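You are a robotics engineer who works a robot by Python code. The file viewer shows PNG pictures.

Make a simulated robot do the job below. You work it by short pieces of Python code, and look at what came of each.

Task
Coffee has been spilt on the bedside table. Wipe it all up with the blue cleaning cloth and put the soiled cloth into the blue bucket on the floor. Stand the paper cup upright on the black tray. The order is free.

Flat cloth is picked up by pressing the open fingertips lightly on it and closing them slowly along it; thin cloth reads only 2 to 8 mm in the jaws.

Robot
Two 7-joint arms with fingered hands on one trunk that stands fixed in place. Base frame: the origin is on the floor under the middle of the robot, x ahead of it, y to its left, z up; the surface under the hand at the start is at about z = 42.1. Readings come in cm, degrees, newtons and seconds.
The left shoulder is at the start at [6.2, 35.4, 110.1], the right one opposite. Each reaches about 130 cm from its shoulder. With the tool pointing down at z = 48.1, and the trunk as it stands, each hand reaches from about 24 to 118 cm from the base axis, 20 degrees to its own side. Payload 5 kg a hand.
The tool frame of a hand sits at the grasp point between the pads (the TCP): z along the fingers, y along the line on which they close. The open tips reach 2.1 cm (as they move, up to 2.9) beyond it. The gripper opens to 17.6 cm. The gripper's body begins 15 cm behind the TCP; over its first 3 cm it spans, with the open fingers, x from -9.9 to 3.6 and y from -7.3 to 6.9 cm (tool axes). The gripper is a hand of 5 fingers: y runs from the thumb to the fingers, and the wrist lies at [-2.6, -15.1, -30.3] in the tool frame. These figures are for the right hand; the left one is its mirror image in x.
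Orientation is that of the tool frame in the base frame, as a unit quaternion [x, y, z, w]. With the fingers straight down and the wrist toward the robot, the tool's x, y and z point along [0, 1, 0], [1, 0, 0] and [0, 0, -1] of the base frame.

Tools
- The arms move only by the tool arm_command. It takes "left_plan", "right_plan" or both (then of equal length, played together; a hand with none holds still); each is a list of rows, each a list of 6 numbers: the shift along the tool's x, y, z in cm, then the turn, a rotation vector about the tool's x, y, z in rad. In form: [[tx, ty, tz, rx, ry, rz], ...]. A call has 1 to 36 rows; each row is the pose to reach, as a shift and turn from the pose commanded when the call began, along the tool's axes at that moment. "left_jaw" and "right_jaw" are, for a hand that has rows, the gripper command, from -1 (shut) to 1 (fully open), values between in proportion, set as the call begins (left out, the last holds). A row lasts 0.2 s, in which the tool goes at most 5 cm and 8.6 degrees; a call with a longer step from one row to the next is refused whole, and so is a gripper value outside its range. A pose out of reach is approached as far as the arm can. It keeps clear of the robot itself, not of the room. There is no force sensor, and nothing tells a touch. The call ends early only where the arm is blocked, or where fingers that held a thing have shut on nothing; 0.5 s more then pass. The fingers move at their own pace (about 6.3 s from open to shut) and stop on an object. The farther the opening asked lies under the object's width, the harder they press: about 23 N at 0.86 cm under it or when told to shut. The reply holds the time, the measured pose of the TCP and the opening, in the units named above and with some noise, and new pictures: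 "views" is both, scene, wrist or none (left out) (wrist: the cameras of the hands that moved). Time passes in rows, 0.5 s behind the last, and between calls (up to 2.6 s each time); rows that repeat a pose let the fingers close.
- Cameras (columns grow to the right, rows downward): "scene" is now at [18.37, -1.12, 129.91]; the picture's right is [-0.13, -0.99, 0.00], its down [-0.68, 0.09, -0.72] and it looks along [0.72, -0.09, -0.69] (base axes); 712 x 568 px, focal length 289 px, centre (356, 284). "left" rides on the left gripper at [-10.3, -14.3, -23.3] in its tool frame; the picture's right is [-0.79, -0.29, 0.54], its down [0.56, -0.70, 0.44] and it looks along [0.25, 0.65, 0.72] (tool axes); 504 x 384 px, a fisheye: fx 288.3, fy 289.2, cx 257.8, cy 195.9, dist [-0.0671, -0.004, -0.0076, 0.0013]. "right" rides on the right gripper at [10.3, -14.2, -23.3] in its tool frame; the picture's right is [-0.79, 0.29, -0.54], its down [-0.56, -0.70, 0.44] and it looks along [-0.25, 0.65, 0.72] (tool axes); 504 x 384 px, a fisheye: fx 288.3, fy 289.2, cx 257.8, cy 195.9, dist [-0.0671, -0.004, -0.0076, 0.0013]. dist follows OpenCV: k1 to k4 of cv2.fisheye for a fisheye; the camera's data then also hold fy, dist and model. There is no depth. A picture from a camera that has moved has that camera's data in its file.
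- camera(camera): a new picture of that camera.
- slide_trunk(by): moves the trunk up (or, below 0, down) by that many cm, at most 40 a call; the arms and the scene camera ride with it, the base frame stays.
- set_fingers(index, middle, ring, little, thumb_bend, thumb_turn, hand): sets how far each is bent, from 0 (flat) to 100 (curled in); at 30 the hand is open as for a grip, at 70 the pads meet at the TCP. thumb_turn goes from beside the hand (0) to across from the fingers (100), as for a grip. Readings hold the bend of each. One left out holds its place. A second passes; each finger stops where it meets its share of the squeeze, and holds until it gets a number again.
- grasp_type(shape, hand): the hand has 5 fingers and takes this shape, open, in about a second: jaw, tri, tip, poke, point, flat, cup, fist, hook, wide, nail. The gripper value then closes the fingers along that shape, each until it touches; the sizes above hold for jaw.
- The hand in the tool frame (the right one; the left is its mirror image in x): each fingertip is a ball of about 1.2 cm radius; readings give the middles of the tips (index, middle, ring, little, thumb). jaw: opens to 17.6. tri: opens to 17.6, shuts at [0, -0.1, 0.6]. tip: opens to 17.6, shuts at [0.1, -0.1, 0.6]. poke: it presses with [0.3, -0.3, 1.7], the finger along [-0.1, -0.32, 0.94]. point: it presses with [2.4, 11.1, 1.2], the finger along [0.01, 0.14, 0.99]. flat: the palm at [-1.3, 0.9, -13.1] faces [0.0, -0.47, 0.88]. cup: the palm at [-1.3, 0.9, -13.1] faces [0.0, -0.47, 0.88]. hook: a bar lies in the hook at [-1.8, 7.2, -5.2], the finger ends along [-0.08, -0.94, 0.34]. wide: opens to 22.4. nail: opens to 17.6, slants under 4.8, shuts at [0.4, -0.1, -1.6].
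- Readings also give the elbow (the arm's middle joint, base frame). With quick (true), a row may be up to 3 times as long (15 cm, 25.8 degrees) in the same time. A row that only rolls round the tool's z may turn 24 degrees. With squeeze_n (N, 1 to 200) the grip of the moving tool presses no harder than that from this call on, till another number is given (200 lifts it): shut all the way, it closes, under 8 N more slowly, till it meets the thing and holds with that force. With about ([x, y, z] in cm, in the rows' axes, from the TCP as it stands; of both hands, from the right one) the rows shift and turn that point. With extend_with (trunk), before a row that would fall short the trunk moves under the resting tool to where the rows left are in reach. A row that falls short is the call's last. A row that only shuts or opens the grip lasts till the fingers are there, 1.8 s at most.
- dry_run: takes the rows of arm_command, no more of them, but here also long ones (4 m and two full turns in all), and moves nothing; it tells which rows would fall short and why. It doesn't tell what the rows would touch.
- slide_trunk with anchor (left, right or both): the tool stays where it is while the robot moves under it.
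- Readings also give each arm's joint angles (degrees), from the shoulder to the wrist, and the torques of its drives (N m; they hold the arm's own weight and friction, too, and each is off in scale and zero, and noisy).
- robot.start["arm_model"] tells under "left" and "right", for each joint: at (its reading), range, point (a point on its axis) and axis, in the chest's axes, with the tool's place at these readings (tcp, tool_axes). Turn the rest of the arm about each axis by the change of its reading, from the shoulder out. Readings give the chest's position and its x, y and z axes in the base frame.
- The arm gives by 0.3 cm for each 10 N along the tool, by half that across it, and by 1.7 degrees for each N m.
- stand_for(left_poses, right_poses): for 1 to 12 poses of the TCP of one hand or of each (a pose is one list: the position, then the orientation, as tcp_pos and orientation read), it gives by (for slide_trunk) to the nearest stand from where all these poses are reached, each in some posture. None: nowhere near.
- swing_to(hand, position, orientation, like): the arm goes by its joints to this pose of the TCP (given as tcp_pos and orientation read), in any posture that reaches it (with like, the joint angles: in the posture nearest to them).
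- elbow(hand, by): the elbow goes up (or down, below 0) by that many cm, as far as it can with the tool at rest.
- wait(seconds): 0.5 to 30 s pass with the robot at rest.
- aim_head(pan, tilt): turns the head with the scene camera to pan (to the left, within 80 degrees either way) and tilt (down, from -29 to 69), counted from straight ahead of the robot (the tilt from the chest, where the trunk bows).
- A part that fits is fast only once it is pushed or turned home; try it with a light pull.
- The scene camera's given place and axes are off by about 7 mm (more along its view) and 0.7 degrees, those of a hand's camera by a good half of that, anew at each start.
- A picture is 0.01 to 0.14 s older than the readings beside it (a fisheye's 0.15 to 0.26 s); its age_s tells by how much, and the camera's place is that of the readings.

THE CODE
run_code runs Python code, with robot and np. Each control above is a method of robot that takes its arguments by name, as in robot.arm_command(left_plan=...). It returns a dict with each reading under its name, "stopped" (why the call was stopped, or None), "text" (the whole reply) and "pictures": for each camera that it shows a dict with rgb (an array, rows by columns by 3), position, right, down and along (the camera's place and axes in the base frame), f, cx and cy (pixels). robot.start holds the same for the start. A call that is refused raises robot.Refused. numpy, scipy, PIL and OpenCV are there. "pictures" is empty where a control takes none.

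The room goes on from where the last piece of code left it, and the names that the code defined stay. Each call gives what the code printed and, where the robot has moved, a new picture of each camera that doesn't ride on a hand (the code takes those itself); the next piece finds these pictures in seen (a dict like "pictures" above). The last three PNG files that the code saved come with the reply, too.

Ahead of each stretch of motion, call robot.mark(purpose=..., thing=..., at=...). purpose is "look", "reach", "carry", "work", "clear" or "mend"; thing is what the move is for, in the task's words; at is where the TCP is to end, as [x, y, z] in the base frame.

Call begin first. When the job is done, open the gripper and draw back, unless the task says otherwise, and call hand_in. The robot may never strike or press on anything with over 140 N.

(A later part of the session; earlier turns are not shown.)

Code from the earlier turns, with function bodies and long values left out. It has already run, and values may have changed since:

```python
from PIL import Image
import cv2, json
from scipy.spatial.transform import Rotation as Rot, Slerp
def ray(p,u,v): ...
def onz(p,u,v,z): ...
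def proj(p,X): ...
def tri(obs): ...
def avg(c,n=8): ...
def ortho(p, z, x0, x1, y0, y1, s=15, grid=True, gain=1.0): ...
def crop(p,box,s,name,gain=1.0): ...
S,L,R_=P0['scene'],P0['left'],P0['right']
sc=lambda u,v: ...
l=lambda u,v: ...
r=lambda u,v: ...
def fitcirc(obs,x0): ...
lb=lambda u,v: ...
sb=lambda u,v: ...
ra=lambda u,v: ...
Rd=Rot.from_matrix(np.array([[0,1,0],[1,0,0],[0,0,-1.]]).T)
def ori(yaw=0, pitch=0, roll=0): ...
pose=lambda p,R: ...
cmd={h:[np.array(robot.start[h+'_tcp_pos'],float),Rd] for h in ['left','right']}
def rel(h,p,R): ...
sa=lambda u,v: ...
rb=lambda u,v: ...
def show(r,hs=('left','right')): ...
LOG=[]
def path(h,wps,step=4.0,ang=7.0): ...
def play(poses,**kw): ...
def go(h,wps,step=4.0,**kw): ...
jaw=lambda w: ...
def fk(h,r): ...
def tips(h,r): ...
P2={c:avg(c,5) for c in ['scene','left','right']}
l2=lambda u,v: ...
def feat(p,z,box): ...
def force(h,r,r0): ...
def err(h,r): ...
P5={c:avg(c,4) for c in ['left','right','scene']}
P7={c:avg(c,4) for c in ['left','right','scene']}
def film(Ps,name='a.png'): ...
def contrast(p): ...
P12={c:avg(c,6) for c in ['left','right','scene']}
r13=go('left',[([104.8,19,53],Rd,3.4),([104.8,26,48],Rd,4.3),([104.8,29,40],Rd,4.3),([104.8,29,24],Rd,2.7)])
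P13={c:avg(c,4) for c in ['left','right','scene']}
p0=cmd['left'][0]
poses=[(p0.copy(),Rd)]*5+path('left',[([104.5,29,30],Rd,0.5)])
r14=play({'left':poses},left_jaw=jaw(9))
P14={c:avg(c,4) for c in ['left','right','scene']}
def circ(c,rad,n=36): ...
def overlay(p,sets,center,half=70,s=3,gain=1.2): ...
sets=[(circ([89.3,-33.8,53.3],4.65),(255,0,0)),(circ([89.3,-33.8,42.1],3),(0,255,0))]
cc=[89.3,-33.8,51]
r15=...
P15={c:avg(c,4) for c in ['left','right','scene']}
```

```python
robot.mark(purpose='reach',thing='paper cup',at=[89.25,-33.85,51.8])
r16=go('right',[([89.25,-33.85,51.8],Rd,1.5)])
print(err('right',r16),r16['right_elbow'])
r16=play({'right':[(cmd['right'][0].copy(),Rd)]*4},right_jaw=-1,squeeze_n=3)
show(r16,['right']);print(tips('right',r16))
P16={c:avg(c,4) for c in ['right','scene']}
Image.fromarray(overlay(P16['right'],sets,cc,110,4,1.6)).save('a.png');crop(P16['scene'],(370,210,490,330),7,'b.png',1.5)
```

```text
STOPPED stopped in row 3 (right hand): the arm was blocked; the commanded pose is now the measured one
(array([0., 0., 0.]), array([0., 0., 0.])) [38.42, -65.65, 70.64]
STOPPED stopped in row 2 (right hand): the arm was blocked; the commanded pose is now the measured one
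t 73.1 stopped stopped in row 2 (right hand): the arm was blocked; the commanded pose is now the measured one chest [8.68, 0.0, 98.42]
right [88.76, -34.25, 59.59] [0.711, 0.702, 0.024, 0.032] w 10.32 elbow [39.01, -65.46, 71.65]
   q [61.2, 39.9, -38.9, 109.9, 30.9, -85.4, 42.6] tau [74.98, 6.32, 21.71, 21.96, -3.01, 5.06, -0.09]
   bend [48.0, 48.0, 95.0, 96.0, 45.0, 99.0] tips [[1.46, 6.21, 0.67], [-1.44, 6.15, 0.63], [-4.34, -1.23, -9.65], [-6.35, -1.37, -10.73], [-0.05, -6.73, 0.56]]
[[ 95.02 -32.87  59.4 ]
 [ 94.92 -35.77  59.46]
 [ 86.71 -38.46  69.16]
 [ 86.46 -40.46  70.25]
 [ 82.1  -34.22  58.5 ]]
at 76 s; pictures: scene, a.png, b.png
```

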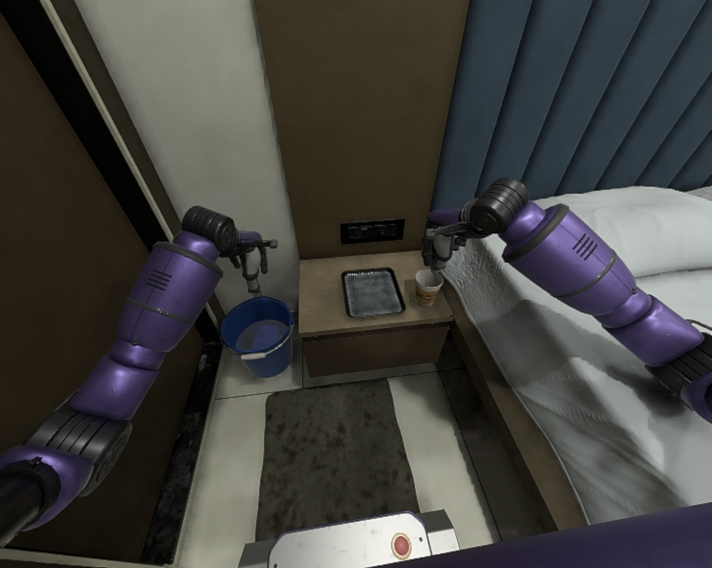

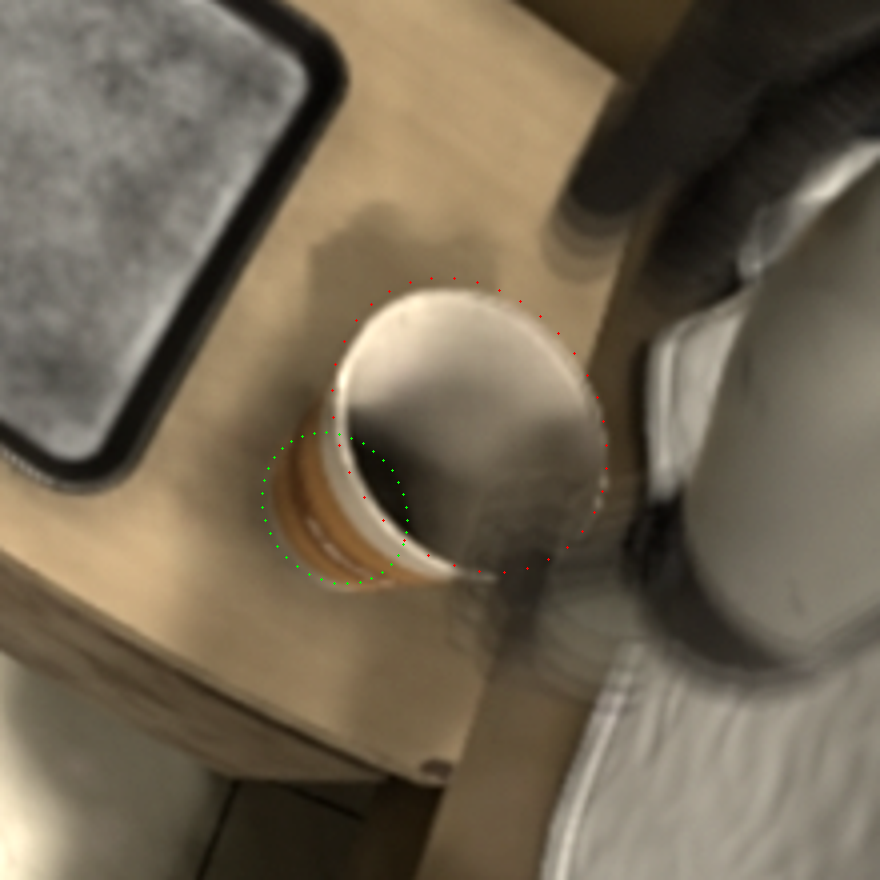

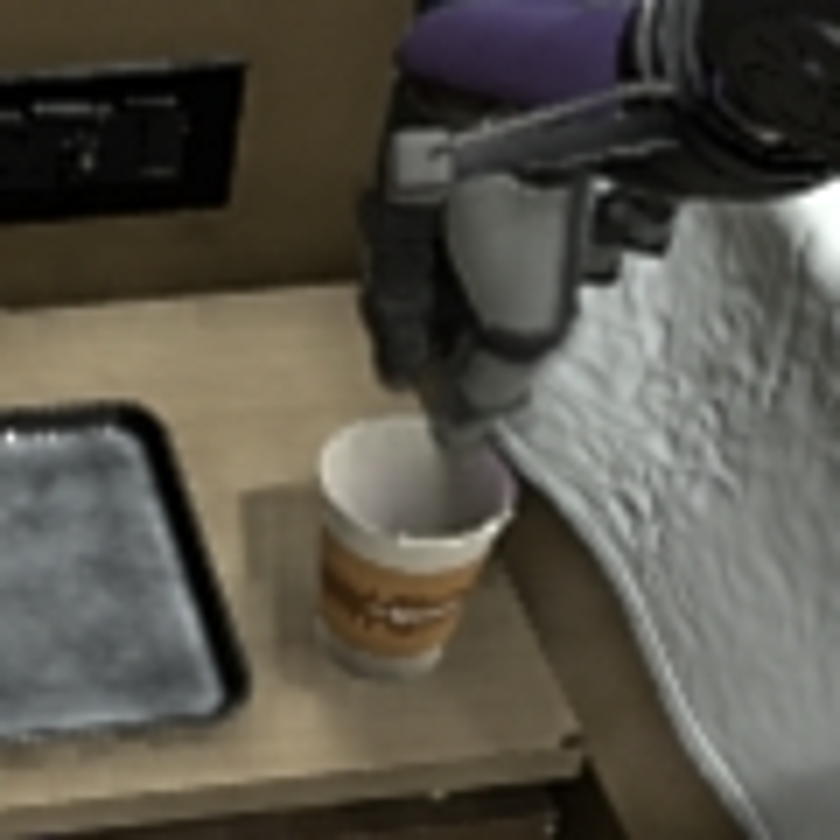

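```python
for r_ in LOG[-3:]:
    show(r_,['right']); print(r_['chest axes'])
print(LOG[-2]['text'])
print(LOG[-1]['text'][:600])
P17={c:avg(c,4) for c in ['left','right','scene']}
crop(P17['scene'],(400,150,712,568),2.8,'a.png',1.1);crop(P17['right'],(0,0,504,384),2,'b.png',1.3)
```

```text
t 70.7 stopped None chest [8.78, 0.12, 98.33]
right [89.26, -33.53, 57.54] [0.707, 0.707, -0.002, 0.0] w 13.07 elbow [40.38, -63.2, 70.81]
   q [61.9, 37.0, -38.3, 104.8, 33.3, -86.7, 39.3] tau [59.81, 8.23, 21.15, 22.26, -3.25, 4.53, -0.38]
   bend [40.0, 41.0, 95.0, 96.0, 40.0, 99.0] tips [[1.54, 7.65, 0.73], [-1.6, 7.73, 0.73], [-4.34, -1.23, -9.65], [-6.35, -1.37, -10.73], [-0.04, -7.85, 0.5]]
[[0.9533, -0.0005, -0.3019], [0.0, 1.0, -0.0015], [0.3019, 0.0014, 0.9533]]
t 71.9 stopped stopped in row 3 (right hand): the arm was blocked; the commanded pose is now the measured one chest [8.61, 0.39, 98.48]
right [87.34, -33.1, 61.57] [0.709, 0.703, 0.044, 0.04] w 13.07 elbow [38.42, -65.65, 70.64]
   q [59.4, 39.7, -36.7, 113.4, 29.5, -86.0, 43.5] tau [55.71, 13.8, 21.34, 15.41, -3.92, 5.44, -0.4]
   bend [40.0, 41.0, 95.0, 96.0, 40.0, 99.0] tips [[1.54, 7.65, 0.73], [-1.6, 7.73, 0.73], [-4.34, -1.23, -9.65], [-6.35, -1.37, -10.73], [-0.04, -7.85, 0.5]]
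[[0.954, -0.0008, -0.2999], [0.0, 1.0, -0.0028], [0.2999, 0.0027, 0.954]]
t 73.1 stopped stopped in row 2 (right hand): the arm was blocked; the commanded pose is now the measured one chest [8.68, 0.0, 98.42]
right [88.76, -34.25, 59.59] [0.711, 0.702, 0.024, 0.032] w 10.32 elbow [39.01, -65.46, 71.65]
   q [61.2, 39.9, -38.9, 109.9, 30.9, -85.4, 42.6] tau [74.98, 6.32, 21.71, 21.96, -3.01, 5.06, -0.09]
   bend [48.0, 48.0, 95.0, 96.0, 45.0, 99.0] tips [[1.46, 6.21, 0.67], [-1.44, 6.15, 0.63], [-4.34, -1.23, -9.65], [-6.35, -1.37, -10.73], [-0.05, -6.73, 0.56]]
[[0.9529, -0.0001, -0.3032], [0.0, 1.0, -0.0003], [0.3032, 0.0003, 0.9529]]
time: 71.9
left_tcp_pos: [97.82, 22.15, 50.92]
left_orientation: [0.707, 0.707, -0.002, -0.001]
left_grip_width: 9.09
left_shape: jaw
left_bend: [50.0, 50.0, 49.0, 49.0, 49.0, 100.0]
left_fingertips: [[-1.0, 5.75, 0.69], [1.89, 5.82, 0.67], [4.87, 5.98, 0.13], [7.52, 6.18, -2.1], [0.03, -5.82, 0.52]]
left_joint angles: [58.5, 12.3, -28.0, 86.5, 12.8, -84.7, 26.5]
left_joint torques: [75.28, 0.58, 18.15, 32.78, -1.87, 4.82, -0.13]
left_elbow: [44.37, 44.52, 63.4]
right_tcp_pos: [87.34, -33.1, 61.57]
right_orientation: [0.709, 0.703, 0.044, 0.04]
right_grip_width: 13.07
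right_shape: tri
right_bend: [40.0, 41.0, 95.0, 96.0, 40.0, 99.0]
right_fingertips: [[1.54, 7.65, 0.73], [-1.6, 7.73, 0.73], [-4.34, -1.23, -9.65], [-6.35, -1.37, -10.73], [-0.04, -7.85, 0.5]]
right_joint angles: [59.4, 39.7, -36.7, 113.4, 29.5, -86.0, 43.5]
right_joint torques: [55.71, 13.8, 21.34, 15.41, -3.92, 5.44, -0.4]
right_elbow: [38.42, -65.65, 70.64]
right joints allow a turn about the tool's z of: [50.0, -200.0]
trunk travel left (down, up): [-14.4, 65.7]
chest position: [8.61, 0.39, 98.48]
chest axes: [[0.954, -0.0008, -0.2999], [0.0, 1.0, -0.0028], [0.2999, 0.0027, 0.954]]
head pan, tilt: [-7.2, 42.8]
stopped in row 3 (right hand): the arm was blocked; the commanded pose is now the measured one
time: 73.1
left_tcp_pos: [97.87, 22.04, 50.95]
left_orientation: [0.706, 0.708, 0.0, -0.001]
left_grip_width: 9.09
left_shape: jaw
left_bend: [49.0, 50.0, 49.0, 49.0, 49.0, 100.0]
left_fingertips: [[-1.0, 5.75, 0.69], [1.89, 5.82, 0.67], [4.87, 5.98, 0.13], [7.52, 6.18, -2.1], [0.03, -5.82, 0.52]]
left_joint angles: [58.6, 12.3, -28.0, 87.0, 12.7, -85.0, 26.6]
left_joint torques: [76.02, 0.65, 18.71, 31.37, -1.62, 4.81, 0.02]
left_elbow: [44.59, 44.31, 63.5]
right_tcp_pos: [88.76, -34.25, 59.59]
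right_orientation: [0.711, 0.702, 0.024, 0.032]
right_grip_width: 10.32
right_shape: tri
right_bend
at 76 s; pictures: a.png, b.png
```

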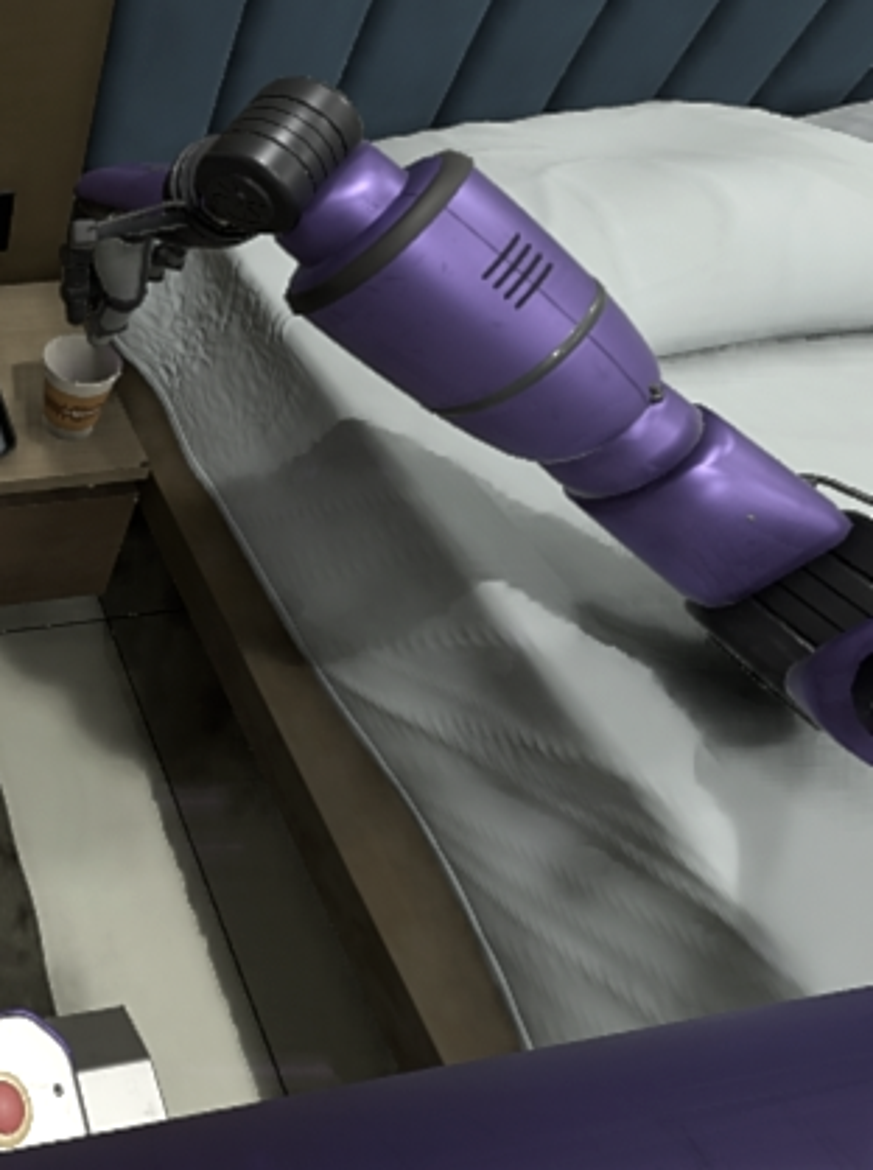

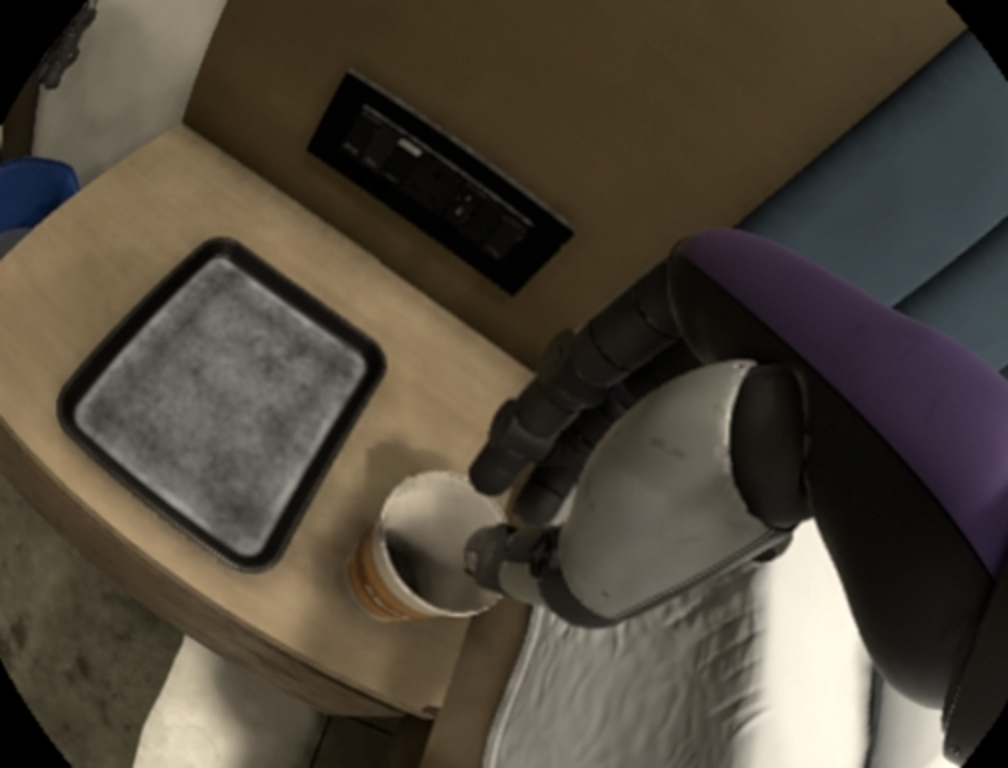

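```python
robot.mark(purpose='mend',thing='paper cup',at=[88.8,-34.2,59.6])
r17=robot.elbow(hand='right',by=16)
show(r17,['right'])
cmd['right']=[np.array(r17['right_tcp_pos'],float),Rot.from_quat(r17['right_orientation'])]
```

```text
t 78.2 stopped None chest [8.75, -0.01, 98.4]
right [88.56, -34.1, 59.39] [0.711, 0.702, 0.026, 0.031] w 0.0 elbow [41.28, -72.16, 86.78]
   q [85.2, 51.6, -72.7, 109.9, 41.2, -72.2, 60.9] tau [78.54, 5.51, 29.41, 10.04, -4.25, 3.0, -0.35]
   bend [70.0, 71.0, 99.0, 99.0, 70.0, 100.0] tips [[1.52, 0.87, 0.69], [-1.5, 0.82, 0.73], [-4.28, -0.98, -10.62], [-6.41, -1.34, -11.66], [0.07, -1.14, 0.49]]
at 78 s; pictures: scene
```

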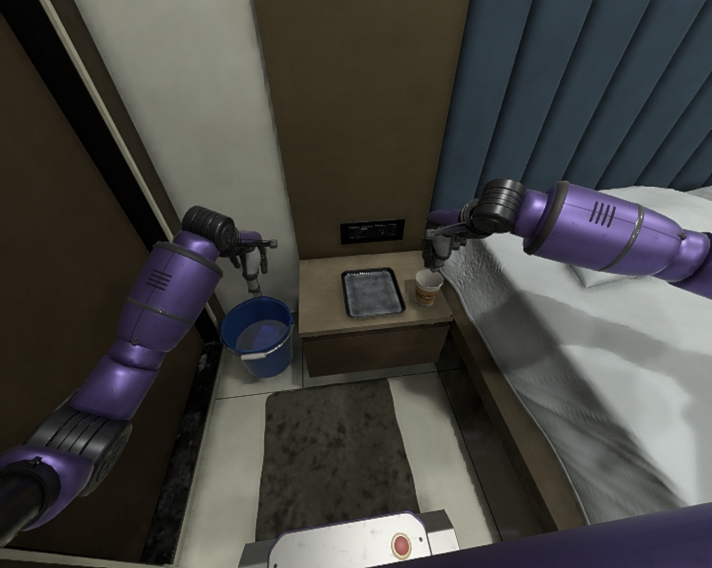

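```python
robot.mark(purpose='mend',thing='paper cup',at=[89.25,-33.85,57])
dist=np.linalg.norm(np.array([89.25,-33.85,57])-cmd['right'][0])
r18=go('right',[([89.25,-33.85,57],Rd,dist/19)],right_jaw=jaw(12.5),squeeze_n=200)
show(r18,['right']);print(err('right',r18))
e=err('right',r18)
if r18['stopped'] is None and r18['right_grip_width']>11.8 and np.abs(e[0]).max()<0.5 and np.abs(e[1]).max()<1.5 and r18['right_elbow'][2]>80:
    robot.mark(purpose='reach',thing='paper cup',at=[89.25,-33.85,51.8])
    r18=go('right',[([89.25,-33.85,51.8],Rd,1.1)])
    show(r18,['right']);print(err('right',r18));print(tips('right',r18))
P18={c:avg(c,4) for c in ['right','scene']}
Image.fromarray(overlay(P18['right'],sets,cc,110,4,1.6)).save('a.png');crop(P18['scene'],(370,210,490,330),7,'b.png',1.5)
```

```text
t 83.0 stopped None chest [8.75, -0.01, 98.4]
right [89.22, -33.7, 57.17] [0.708, 0.706, 0.001, 0.0] w 12.32 elbow [41.87, -71.12, 85.8]
   q [84.9, 49.5, -72.5, 105.1, 45.7, -71.9, 57.0] tau [80.43, 5.23, 30.82, 8.43, -3.92, 3.2, -0.58]
   bend [41.0, 42.0, 95.0, 96.0, 43.0, 99.0] tips [[1.49, 7.5, 0.66], [-1.55, 7.47, 0.68], [-4.32, -1.37, -9.69], [-6.43, -1.51, -10.84], [0.06, -7.72, 0.5]]
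(array([-0.03,  0.15,  0.17]), array([ 0.08, -0.08, -0.16]))
t 84.4 stopped None chest [8.75, -0.0, 98.4]
right [89.14, -33.85, 52.02] [0.708, 0.706, 0.0, -0.001] w 12.32 elbow [41.72, -70.7, 84.29]
   q [81.8, 48.9, -74.1, 103.4, 42.3, -68.4, 58.2] tau [81.28, 7.0, 29.91, 11.39, -3.94, 3.15, -0.66]
   bend [41.0, 42.0, 95.0, 96.0, 43.0, 99.0] tips [[1.49, 7.5, 0.66], [-1.55, 7.47, 0.68], [-4.32, -1.37, -9.69], [-6.43, -1.51, -10.84], [0.06, -7.72, 0.5]]
(array([-0.11,  0.  ,  0.22]), array([ 0.08,  0.08, -0.16]))
[[ 96.64 -32.38  51.35]
 [ 96.6  -35.42  51.33]
 [ 87.77 -38.18  61.71]
 [ 87.63 -40.29  62.85]
 [ 81.42 -33.77  51.53]]
at 84 s; pictures: scene, a.png, b.png
```

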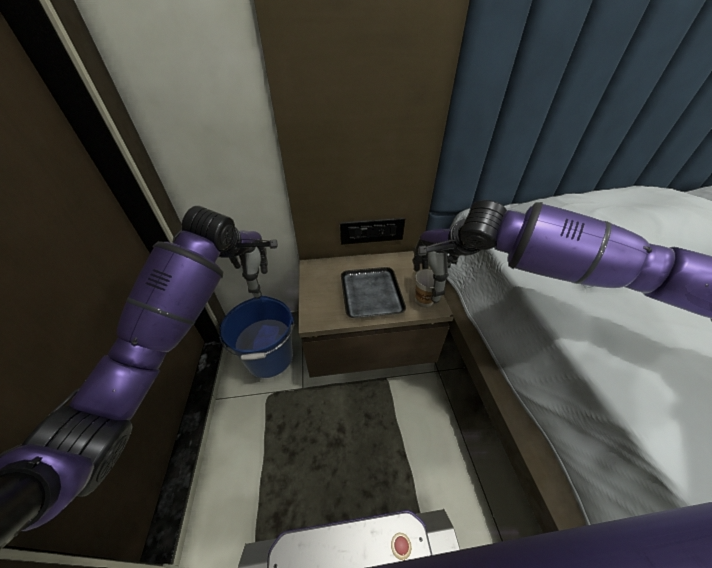

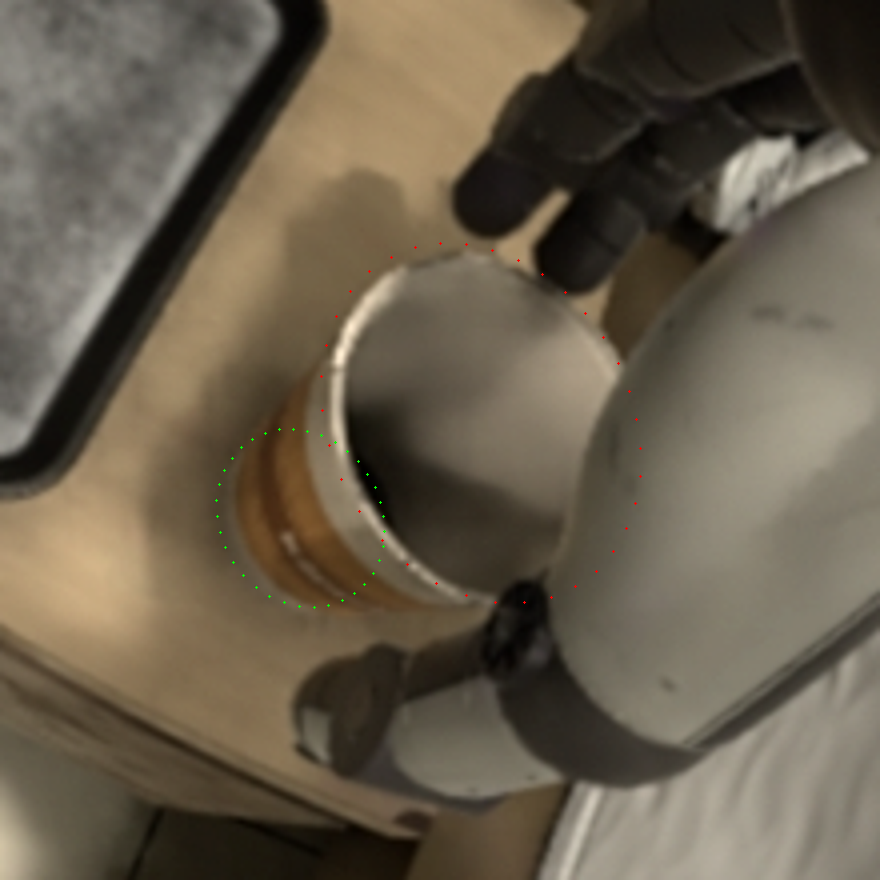

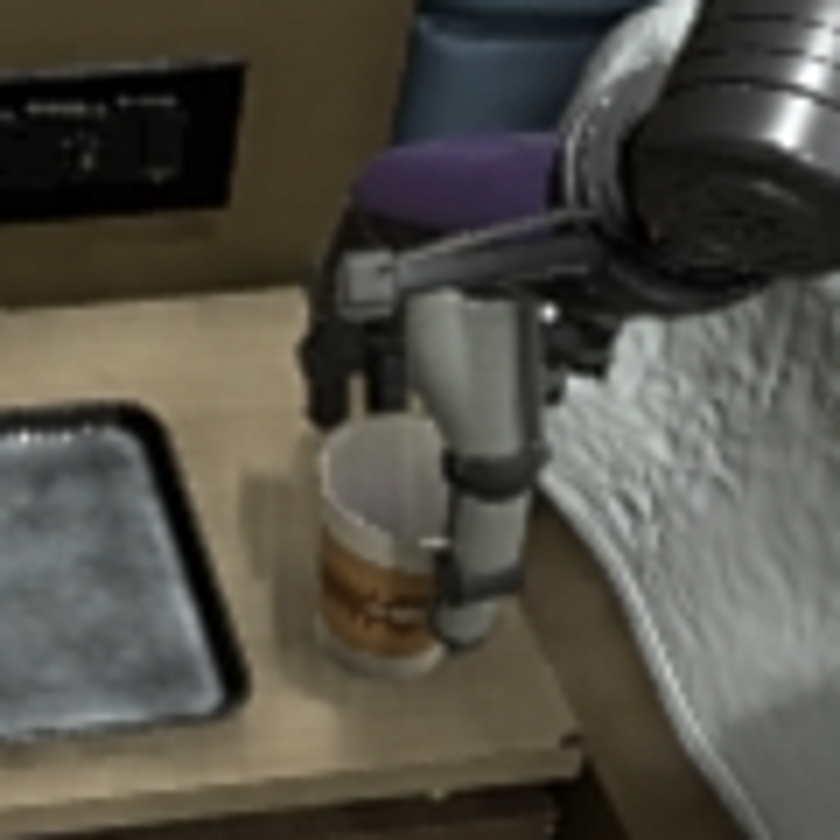

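```python
robot.mark(purpose='reach',thing='paper cup',at=[89.25,-33.85,51.8])
r19=play({'right':[(cmd['right'][0].copy(),Rd)]*6},right_jaw=-1,squeeze_n=3)
show(r19,['right']);print(tips('right',r19))
P19={c:avg(c,1) for c in ['right','scene']}
Image.fromarray(overlay(P19['right'],sets,cc,110,4,1.6)).save('a.png');crop(P19['scene'],(370,210,490,330),7,'b.png',1.5)
```

```text
t 87.6 stopped None chest [8.74, -0.01, 98.4]
right [89.14, -33.85, 52.06] [0.708, 0.706, 0.0, -0.001] w 7.34 elbow [41.72, -70.7, 84.29]
   q [81.8, 48.9, -74.1, 103.4, 42.3, -68.4, 58.2] tau [80.81, 6.28, 28.55, 12.26, -3.81, 2.98, -0.5]
   bend [54.0, 53.0, 99.0, 100.0, 52.0, 100.0] tips [[1.45, 4.73, 0.74], [-1.59, 4.95, 0.6], [-4.27, -1.09, -10.62], [-6.43, -1.31, -11.62], [-0.01, -5.39, 0.52]]
[[ 93.87 -32.41  51.32]
 [ 94.08 -35.45  51.45]
 [ 88.05 -38.13  62.68]
 [ 87.83 -40.29  63.67]
 [ 83.75 -33.84  51.55]]
at 88 s; pictures: scene, a.png, b.png
```

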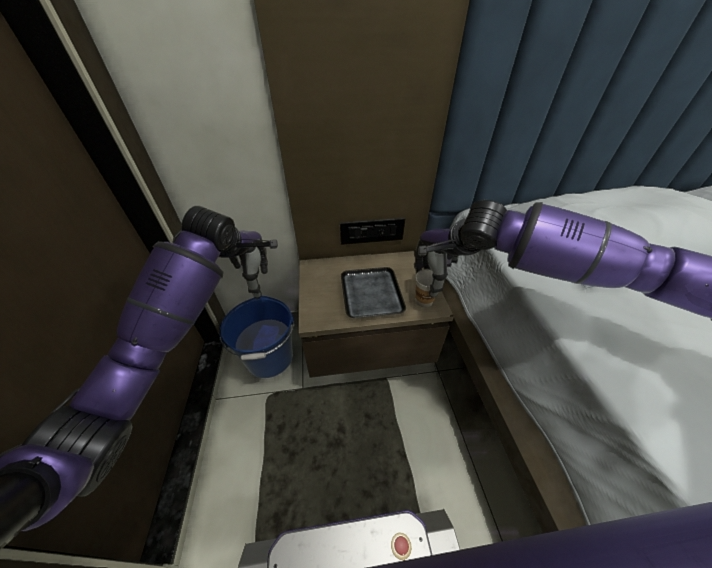

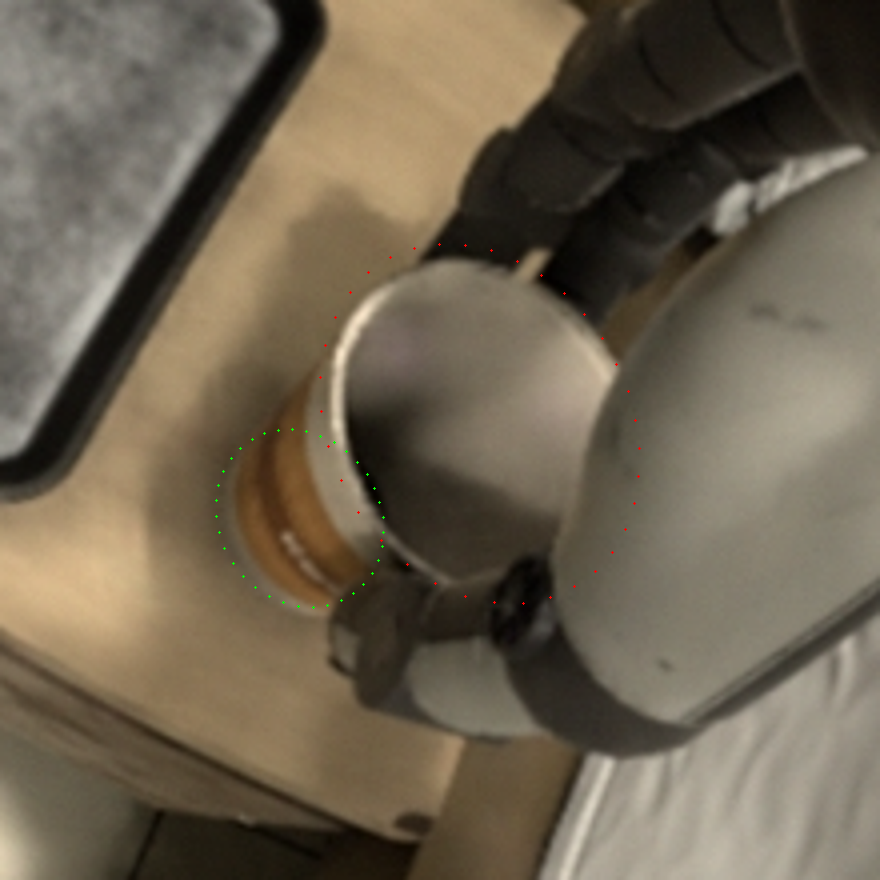

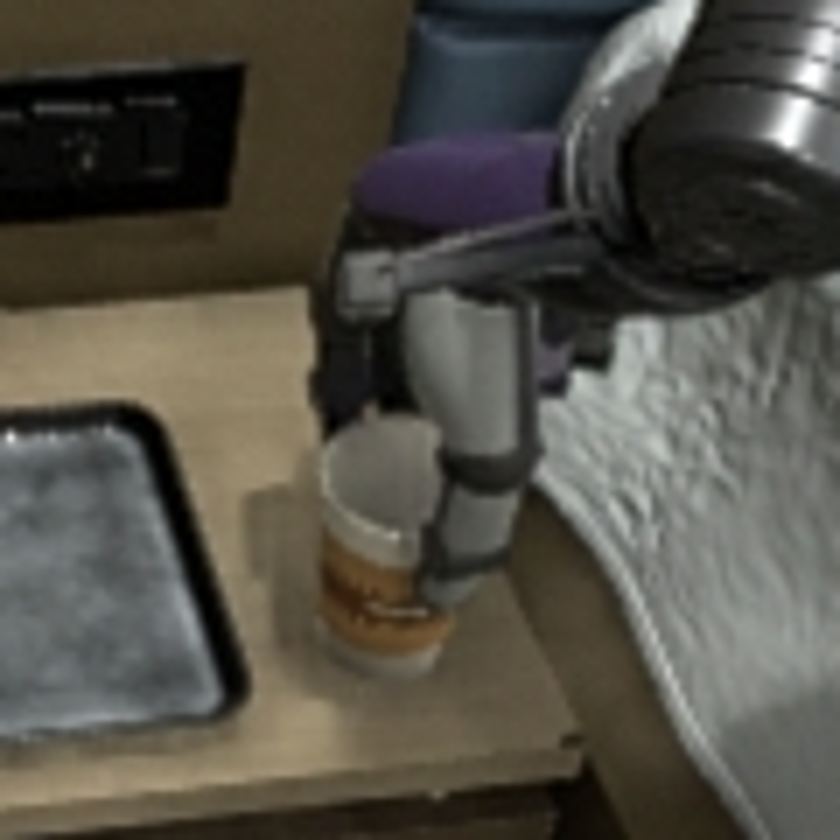

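```python
robot.mark(purpose='carry',thing='paper cup',at=[96,-15.7,52.2])
r20=go('right',[([89.25,-33.85,54],Rd,0.75),([90,-32,57.5],Rd,1.5),([95,-18,57.5],Rd,2.6),([96,-15.7,54.5],Rd,1.4)])
show(r20,['right']);print(err('right',r20))
P20={c:avg(c,4) for c in ['right','scene','left']}
d_=np.array(r20['right_tcp_pos'])-r19['right_tcp_pos']
s2=[(X+d_,c) for X,c in sets]
Image.fromarray(overlay(P20['right'],s2,cc+d_,110,4,1.6)).save('a.png');crop(P20['scene'],(320,210,470,340),7,'b.png',1.5);crop(P20['left'],(0,0,504,384),2,'c.png',1.4)
for box in [(88,97,-22,-9),(96,105,-22,-9)]:
    for a,b in [(P7['left'],P7['right']),(P12['left'],P12['right']),(P7['left'],P15['right']),(P14['right'],P15['right'])]:
        zs=np.arange(41,44.5,0.1); s=[(feat(a,z,box)*feat(b,z,box)).mean() for z in zs]
        print(box,round(zs[np.argmax(s)],1),round(max(s),2))
```

```text
t 91.0 stopped None chest [8.74, -0.02, 98.41]
right [95.91, -15.6, 54.8] [0.707, 0.707, -0.002, 0.0] w 7.2 elbow [52.61, -55.68, 83.79]
   q [87.4, 27.9, -75.7, 89.4, 40.2, -75.4, 61.7] tau [91.68, -0.65, 28.49, 11.25, -4.2, 2.79, -0.39]
   bend [54.0, 54.0, 99.0, 100.0, 53.0, 100.0] tips [[1.45, 4.73, 0.74], [-1.47, 4.85, 0.67], [-4.27, -1.09, -10.62], [-6.43, -1.31, -11.62], [0.0, -5.28, 0.44]]
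(array([-0.09,  0.1 ,  0.3 ]), array([-0.16,  0.16,  0.  ]))
(88, 97, -22, -9) 41.4 0.87
(88, 97, -22, -9) 44.1 0.07
(88, 97, -22, -9) 41.0 0.97
(88, 97, -22, -9) 43.8 0.96
(96, 105, -22, -9) 41.3 0.96
(96, 105, -22, -9) 42.1 0.33
(96, 105, -22, -9) 41.0 0.95
(96, 105, -22, -9) 43.7 0.97
at 91 s; pictures: scene, a.png, b.png, c.png
```

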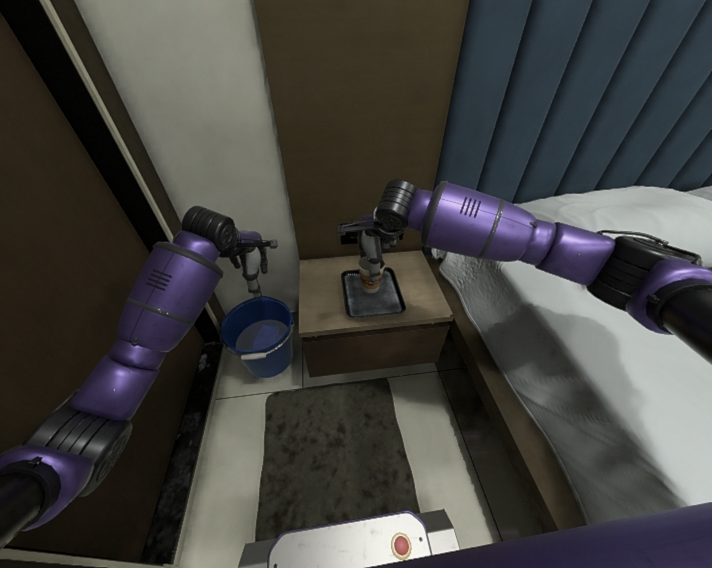

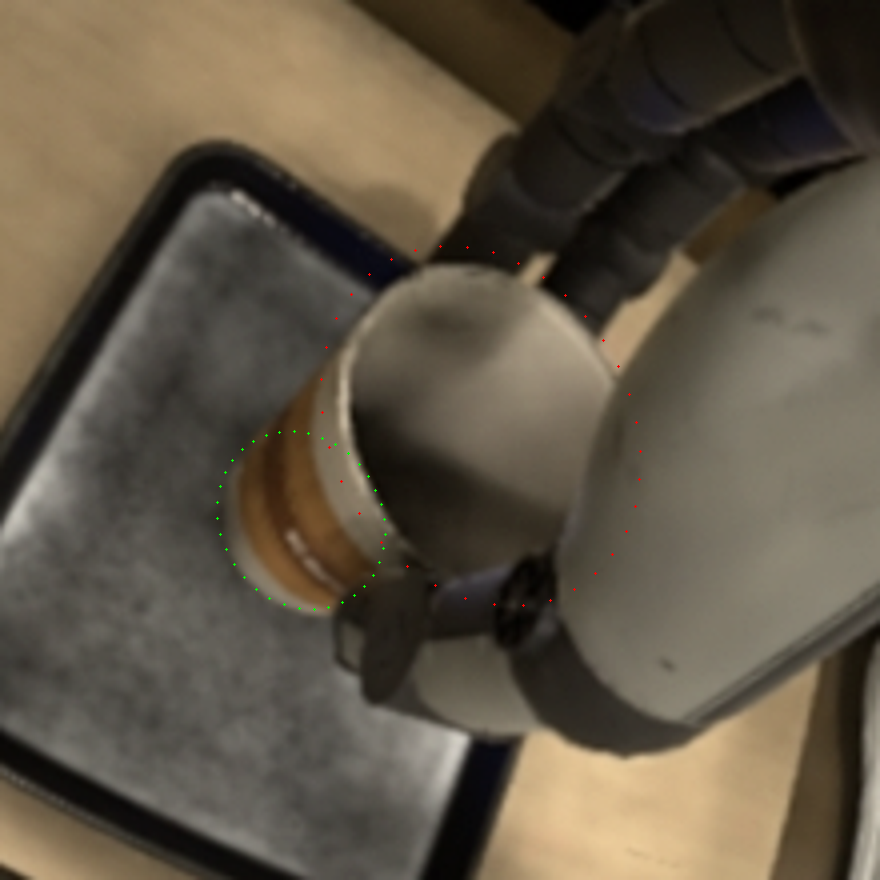

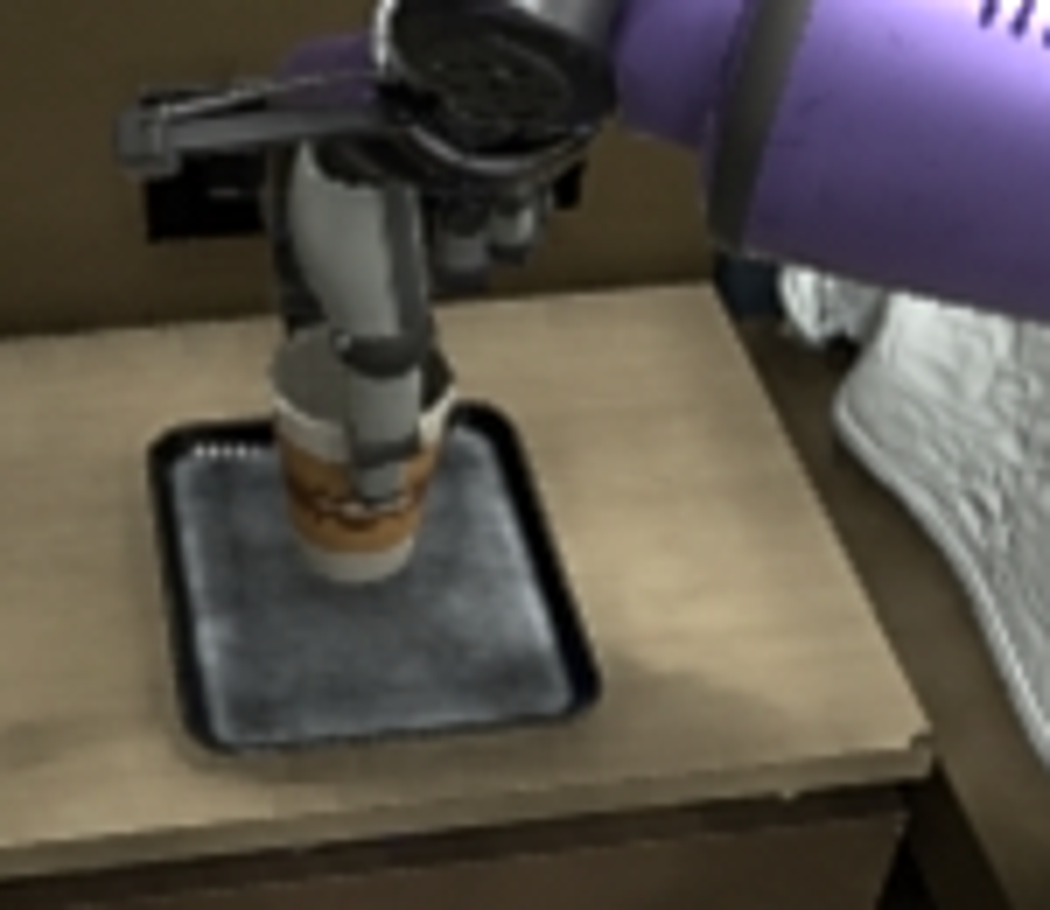

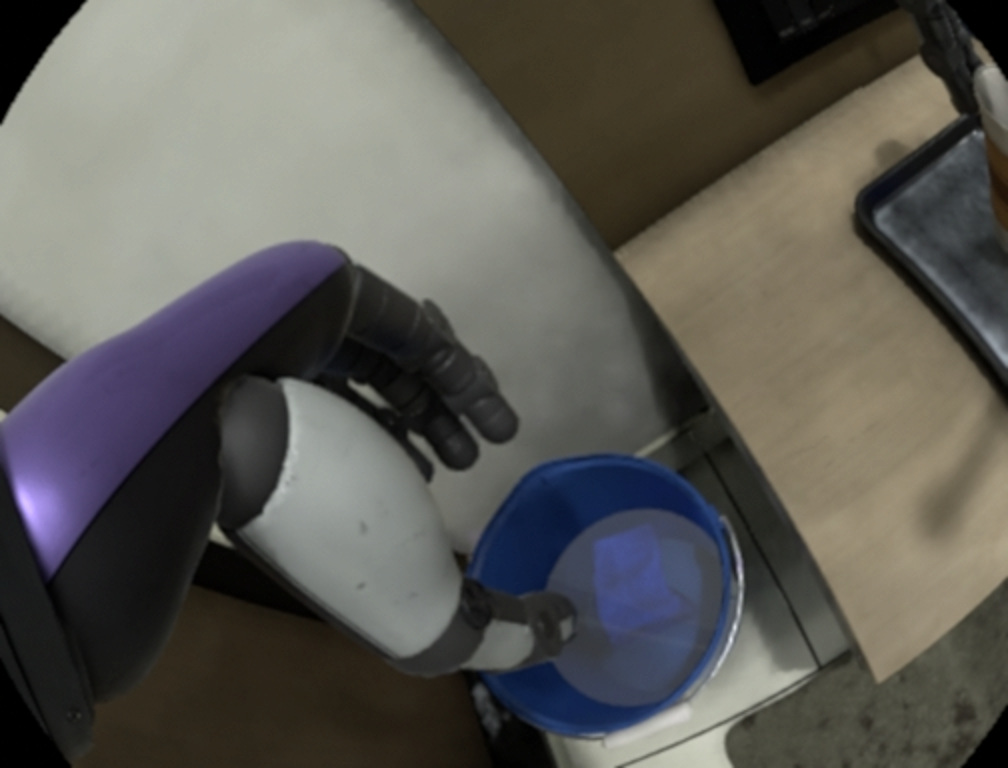

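```python
robot.mark(purpose='carry',thing='paper cup',at=[96,-15.7,52.05])
r21=go('right',[([96,-15.7,53],Rd,0.5),([96,-15.7,52.05],Rd,0.25)])
show(r21,['right']);print(err('right',r21),force('right',r21,r20))
P21={c:avg(c,2) for c in ['right','scene']}
d_=np.array(r21['right_tcp_pos'])-r19['right_tcp_pos']
s2=[(X+d_,c) for X,c in sets]
Image.fromarray(overlay(P21['right'],s2,cc+d_,110,4,1.6)).save('a.png');crop(P21['scene'],(320,210,470,340),7,'b.png',1.5)
```

```text
t 92.7 stopped None chest [8.74, -0.0, 98.44]
right [95.91, -15.59, 52.16] [0.707, 0.707, 0.0, -0.001] w 7.38 elbow [52.37, -55.49, 82.56]
   q [86.1, 27.9, -76.7, 88.6, 38.9, -73.4, 62.4] tau [92.51, 0.31, 27.04, 12.37, -4.37, 2.59, -0.14]
   bend [55.0, 54.0, 99.0, 100.0, 52.0, 100.0] tips [[1.51, 4.54, 0.68], [-1.47, 4.85, 0.67], [-4.27, -1.09, -10.62], [-6.43, -1.31, -11.62], [0.09, -5.16, 0.53]]
(array([-0.09,  0.11,  0.11]), array([0.08, 0.08, 0.  ])) [0.1 0.4 0.3]
at 93 s; pictures: scene, a.png, b.png
```

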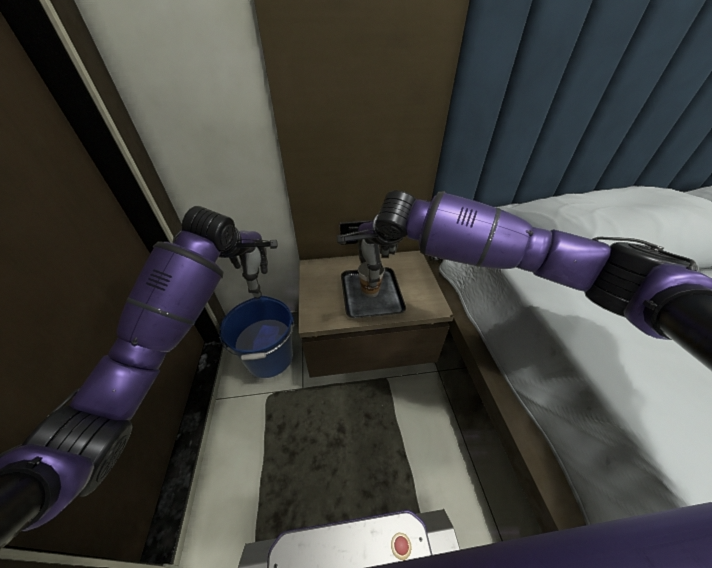

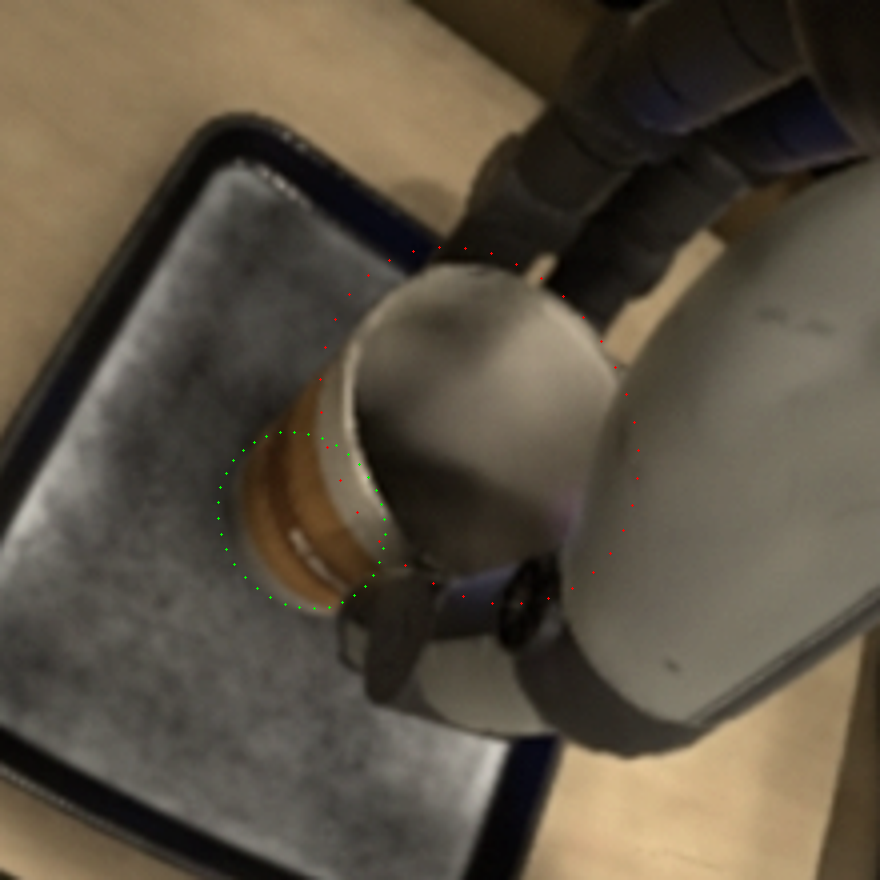

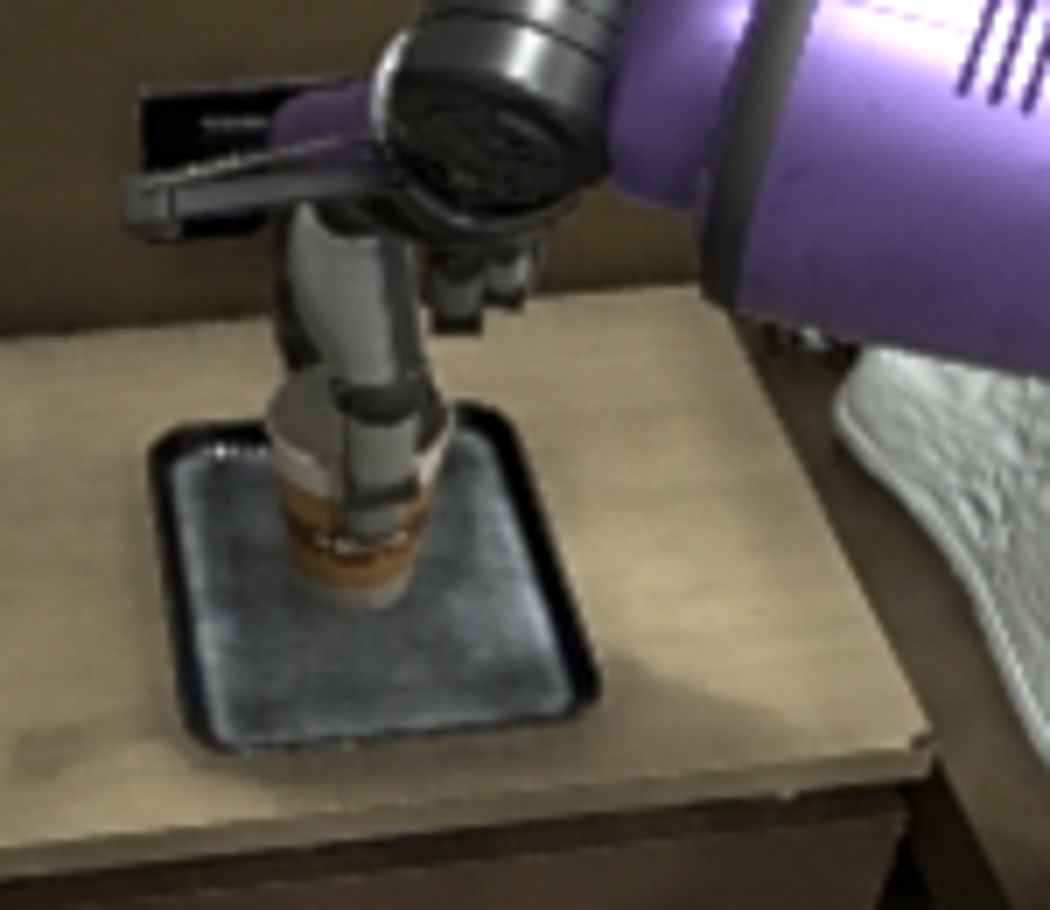

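```python
robot.mark(purpose='clear',thing='paper cup',at=[87,-20,69])
r22=play({'right':[(cmd['right'][0].copy(),Rd)]*2},right_jaw=jaw(13))
show(r22,['right'])
if r22['stopped'] is None and r22['right_grip_width']>11:
    r22=go('right',[([96,-15.7,58],Rd,1.2),([94.5,-16.3,63],Rd,2.7),([87,-20,69],Rd,3.5)],right_jaw=1,squeeze_n=200)
    show(r22)
P22={c:avg(c,6) for c in ['right','scene','left']}
crop(P22['right'],(0,0,504,384),2,'a.png',1.3);crop(P22['scene'],(200,200,480,390),4.5,'b.png',1.5);crop(P22['left'],(0,0,504,384),2,'c.png',1.4)
print([contrast(P22[c]) for c in ['left','right','scene']])
```

```text
t 94.5 stopped None chest [8.74, -0.0, 98.44]
right [95.91, -15.62, 52.16] [0.708, 0.706, 0.0, -0.001] w 12.73 elbow [52.37, -55.49, 82.56]
   q [86.1, 27.9, -76.7, 88.6, 38.9, -73.4, 62.4] tau [93.3, -1.53, 28.47, 14.15, -3.97, 2.57, -0.54]
   bend [41.0, 40.0, 95.0, 96.0, 42.0, 99.0] tips [[1.49, 7.7, 0.73], [-1.52, 7.68, 0.66], [-4.39, -1.18, -9.7], [-6.41, -1.49, -10.8], [0.01, -7.94, 0.47]]
t 97.0 stopped None chest [8.78, -0.0, 98.38]
left [97.86, 22.17, 50.98] [0.707, 0.708, -0.001, -0.002] w 9.09 elbow [44.22, 44.37, 63.55]
   q [58.6, 12.3, -28.0, 86.8, 12.8, -84.9, 26.6] tau [74.95, 2.02, 18.47, 31.71, -1.59, 4.5, 0.07]
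   bend [49.0, 50.0, 49.0, 49.0, 49.0, 100.0] tips [[-1.0, 5.75, 0.69], [1.89, 5.82, 0.67], [4.87, 5.98, 0.13], [7.52, 6.18, -2.1], [0.03, -5.82, 0.52]]
right [86.83, -19.97, 69.2] [0.707, 0.707, 0.008, 0.003] w 17.36 elbow [49.97, -63.31, 89.69]
   q [93.8, 37.8, -71.0, 108.8, 48.2, -87.6, 65.2] tau [85.2, 0.6, 29.3, 8.21, -4.9, 2.21, -0.39]
   bend [31.0, 30.0, 95.0, 96.0, 31.0, 97.0] tips [[1.55, 10.06, 0.6], [-1.46, 10.06, 0.75], [-4.39, -1.18, -9.7], [-6.41, -1.49, -10.8], [0.03, -10.26, 0.36]]
[np.float64(-0.0041), np.float64(-0.0008), np.float64(0.0027)]
at 97 s; pictures: scene, a.png, b.png, c.png
```

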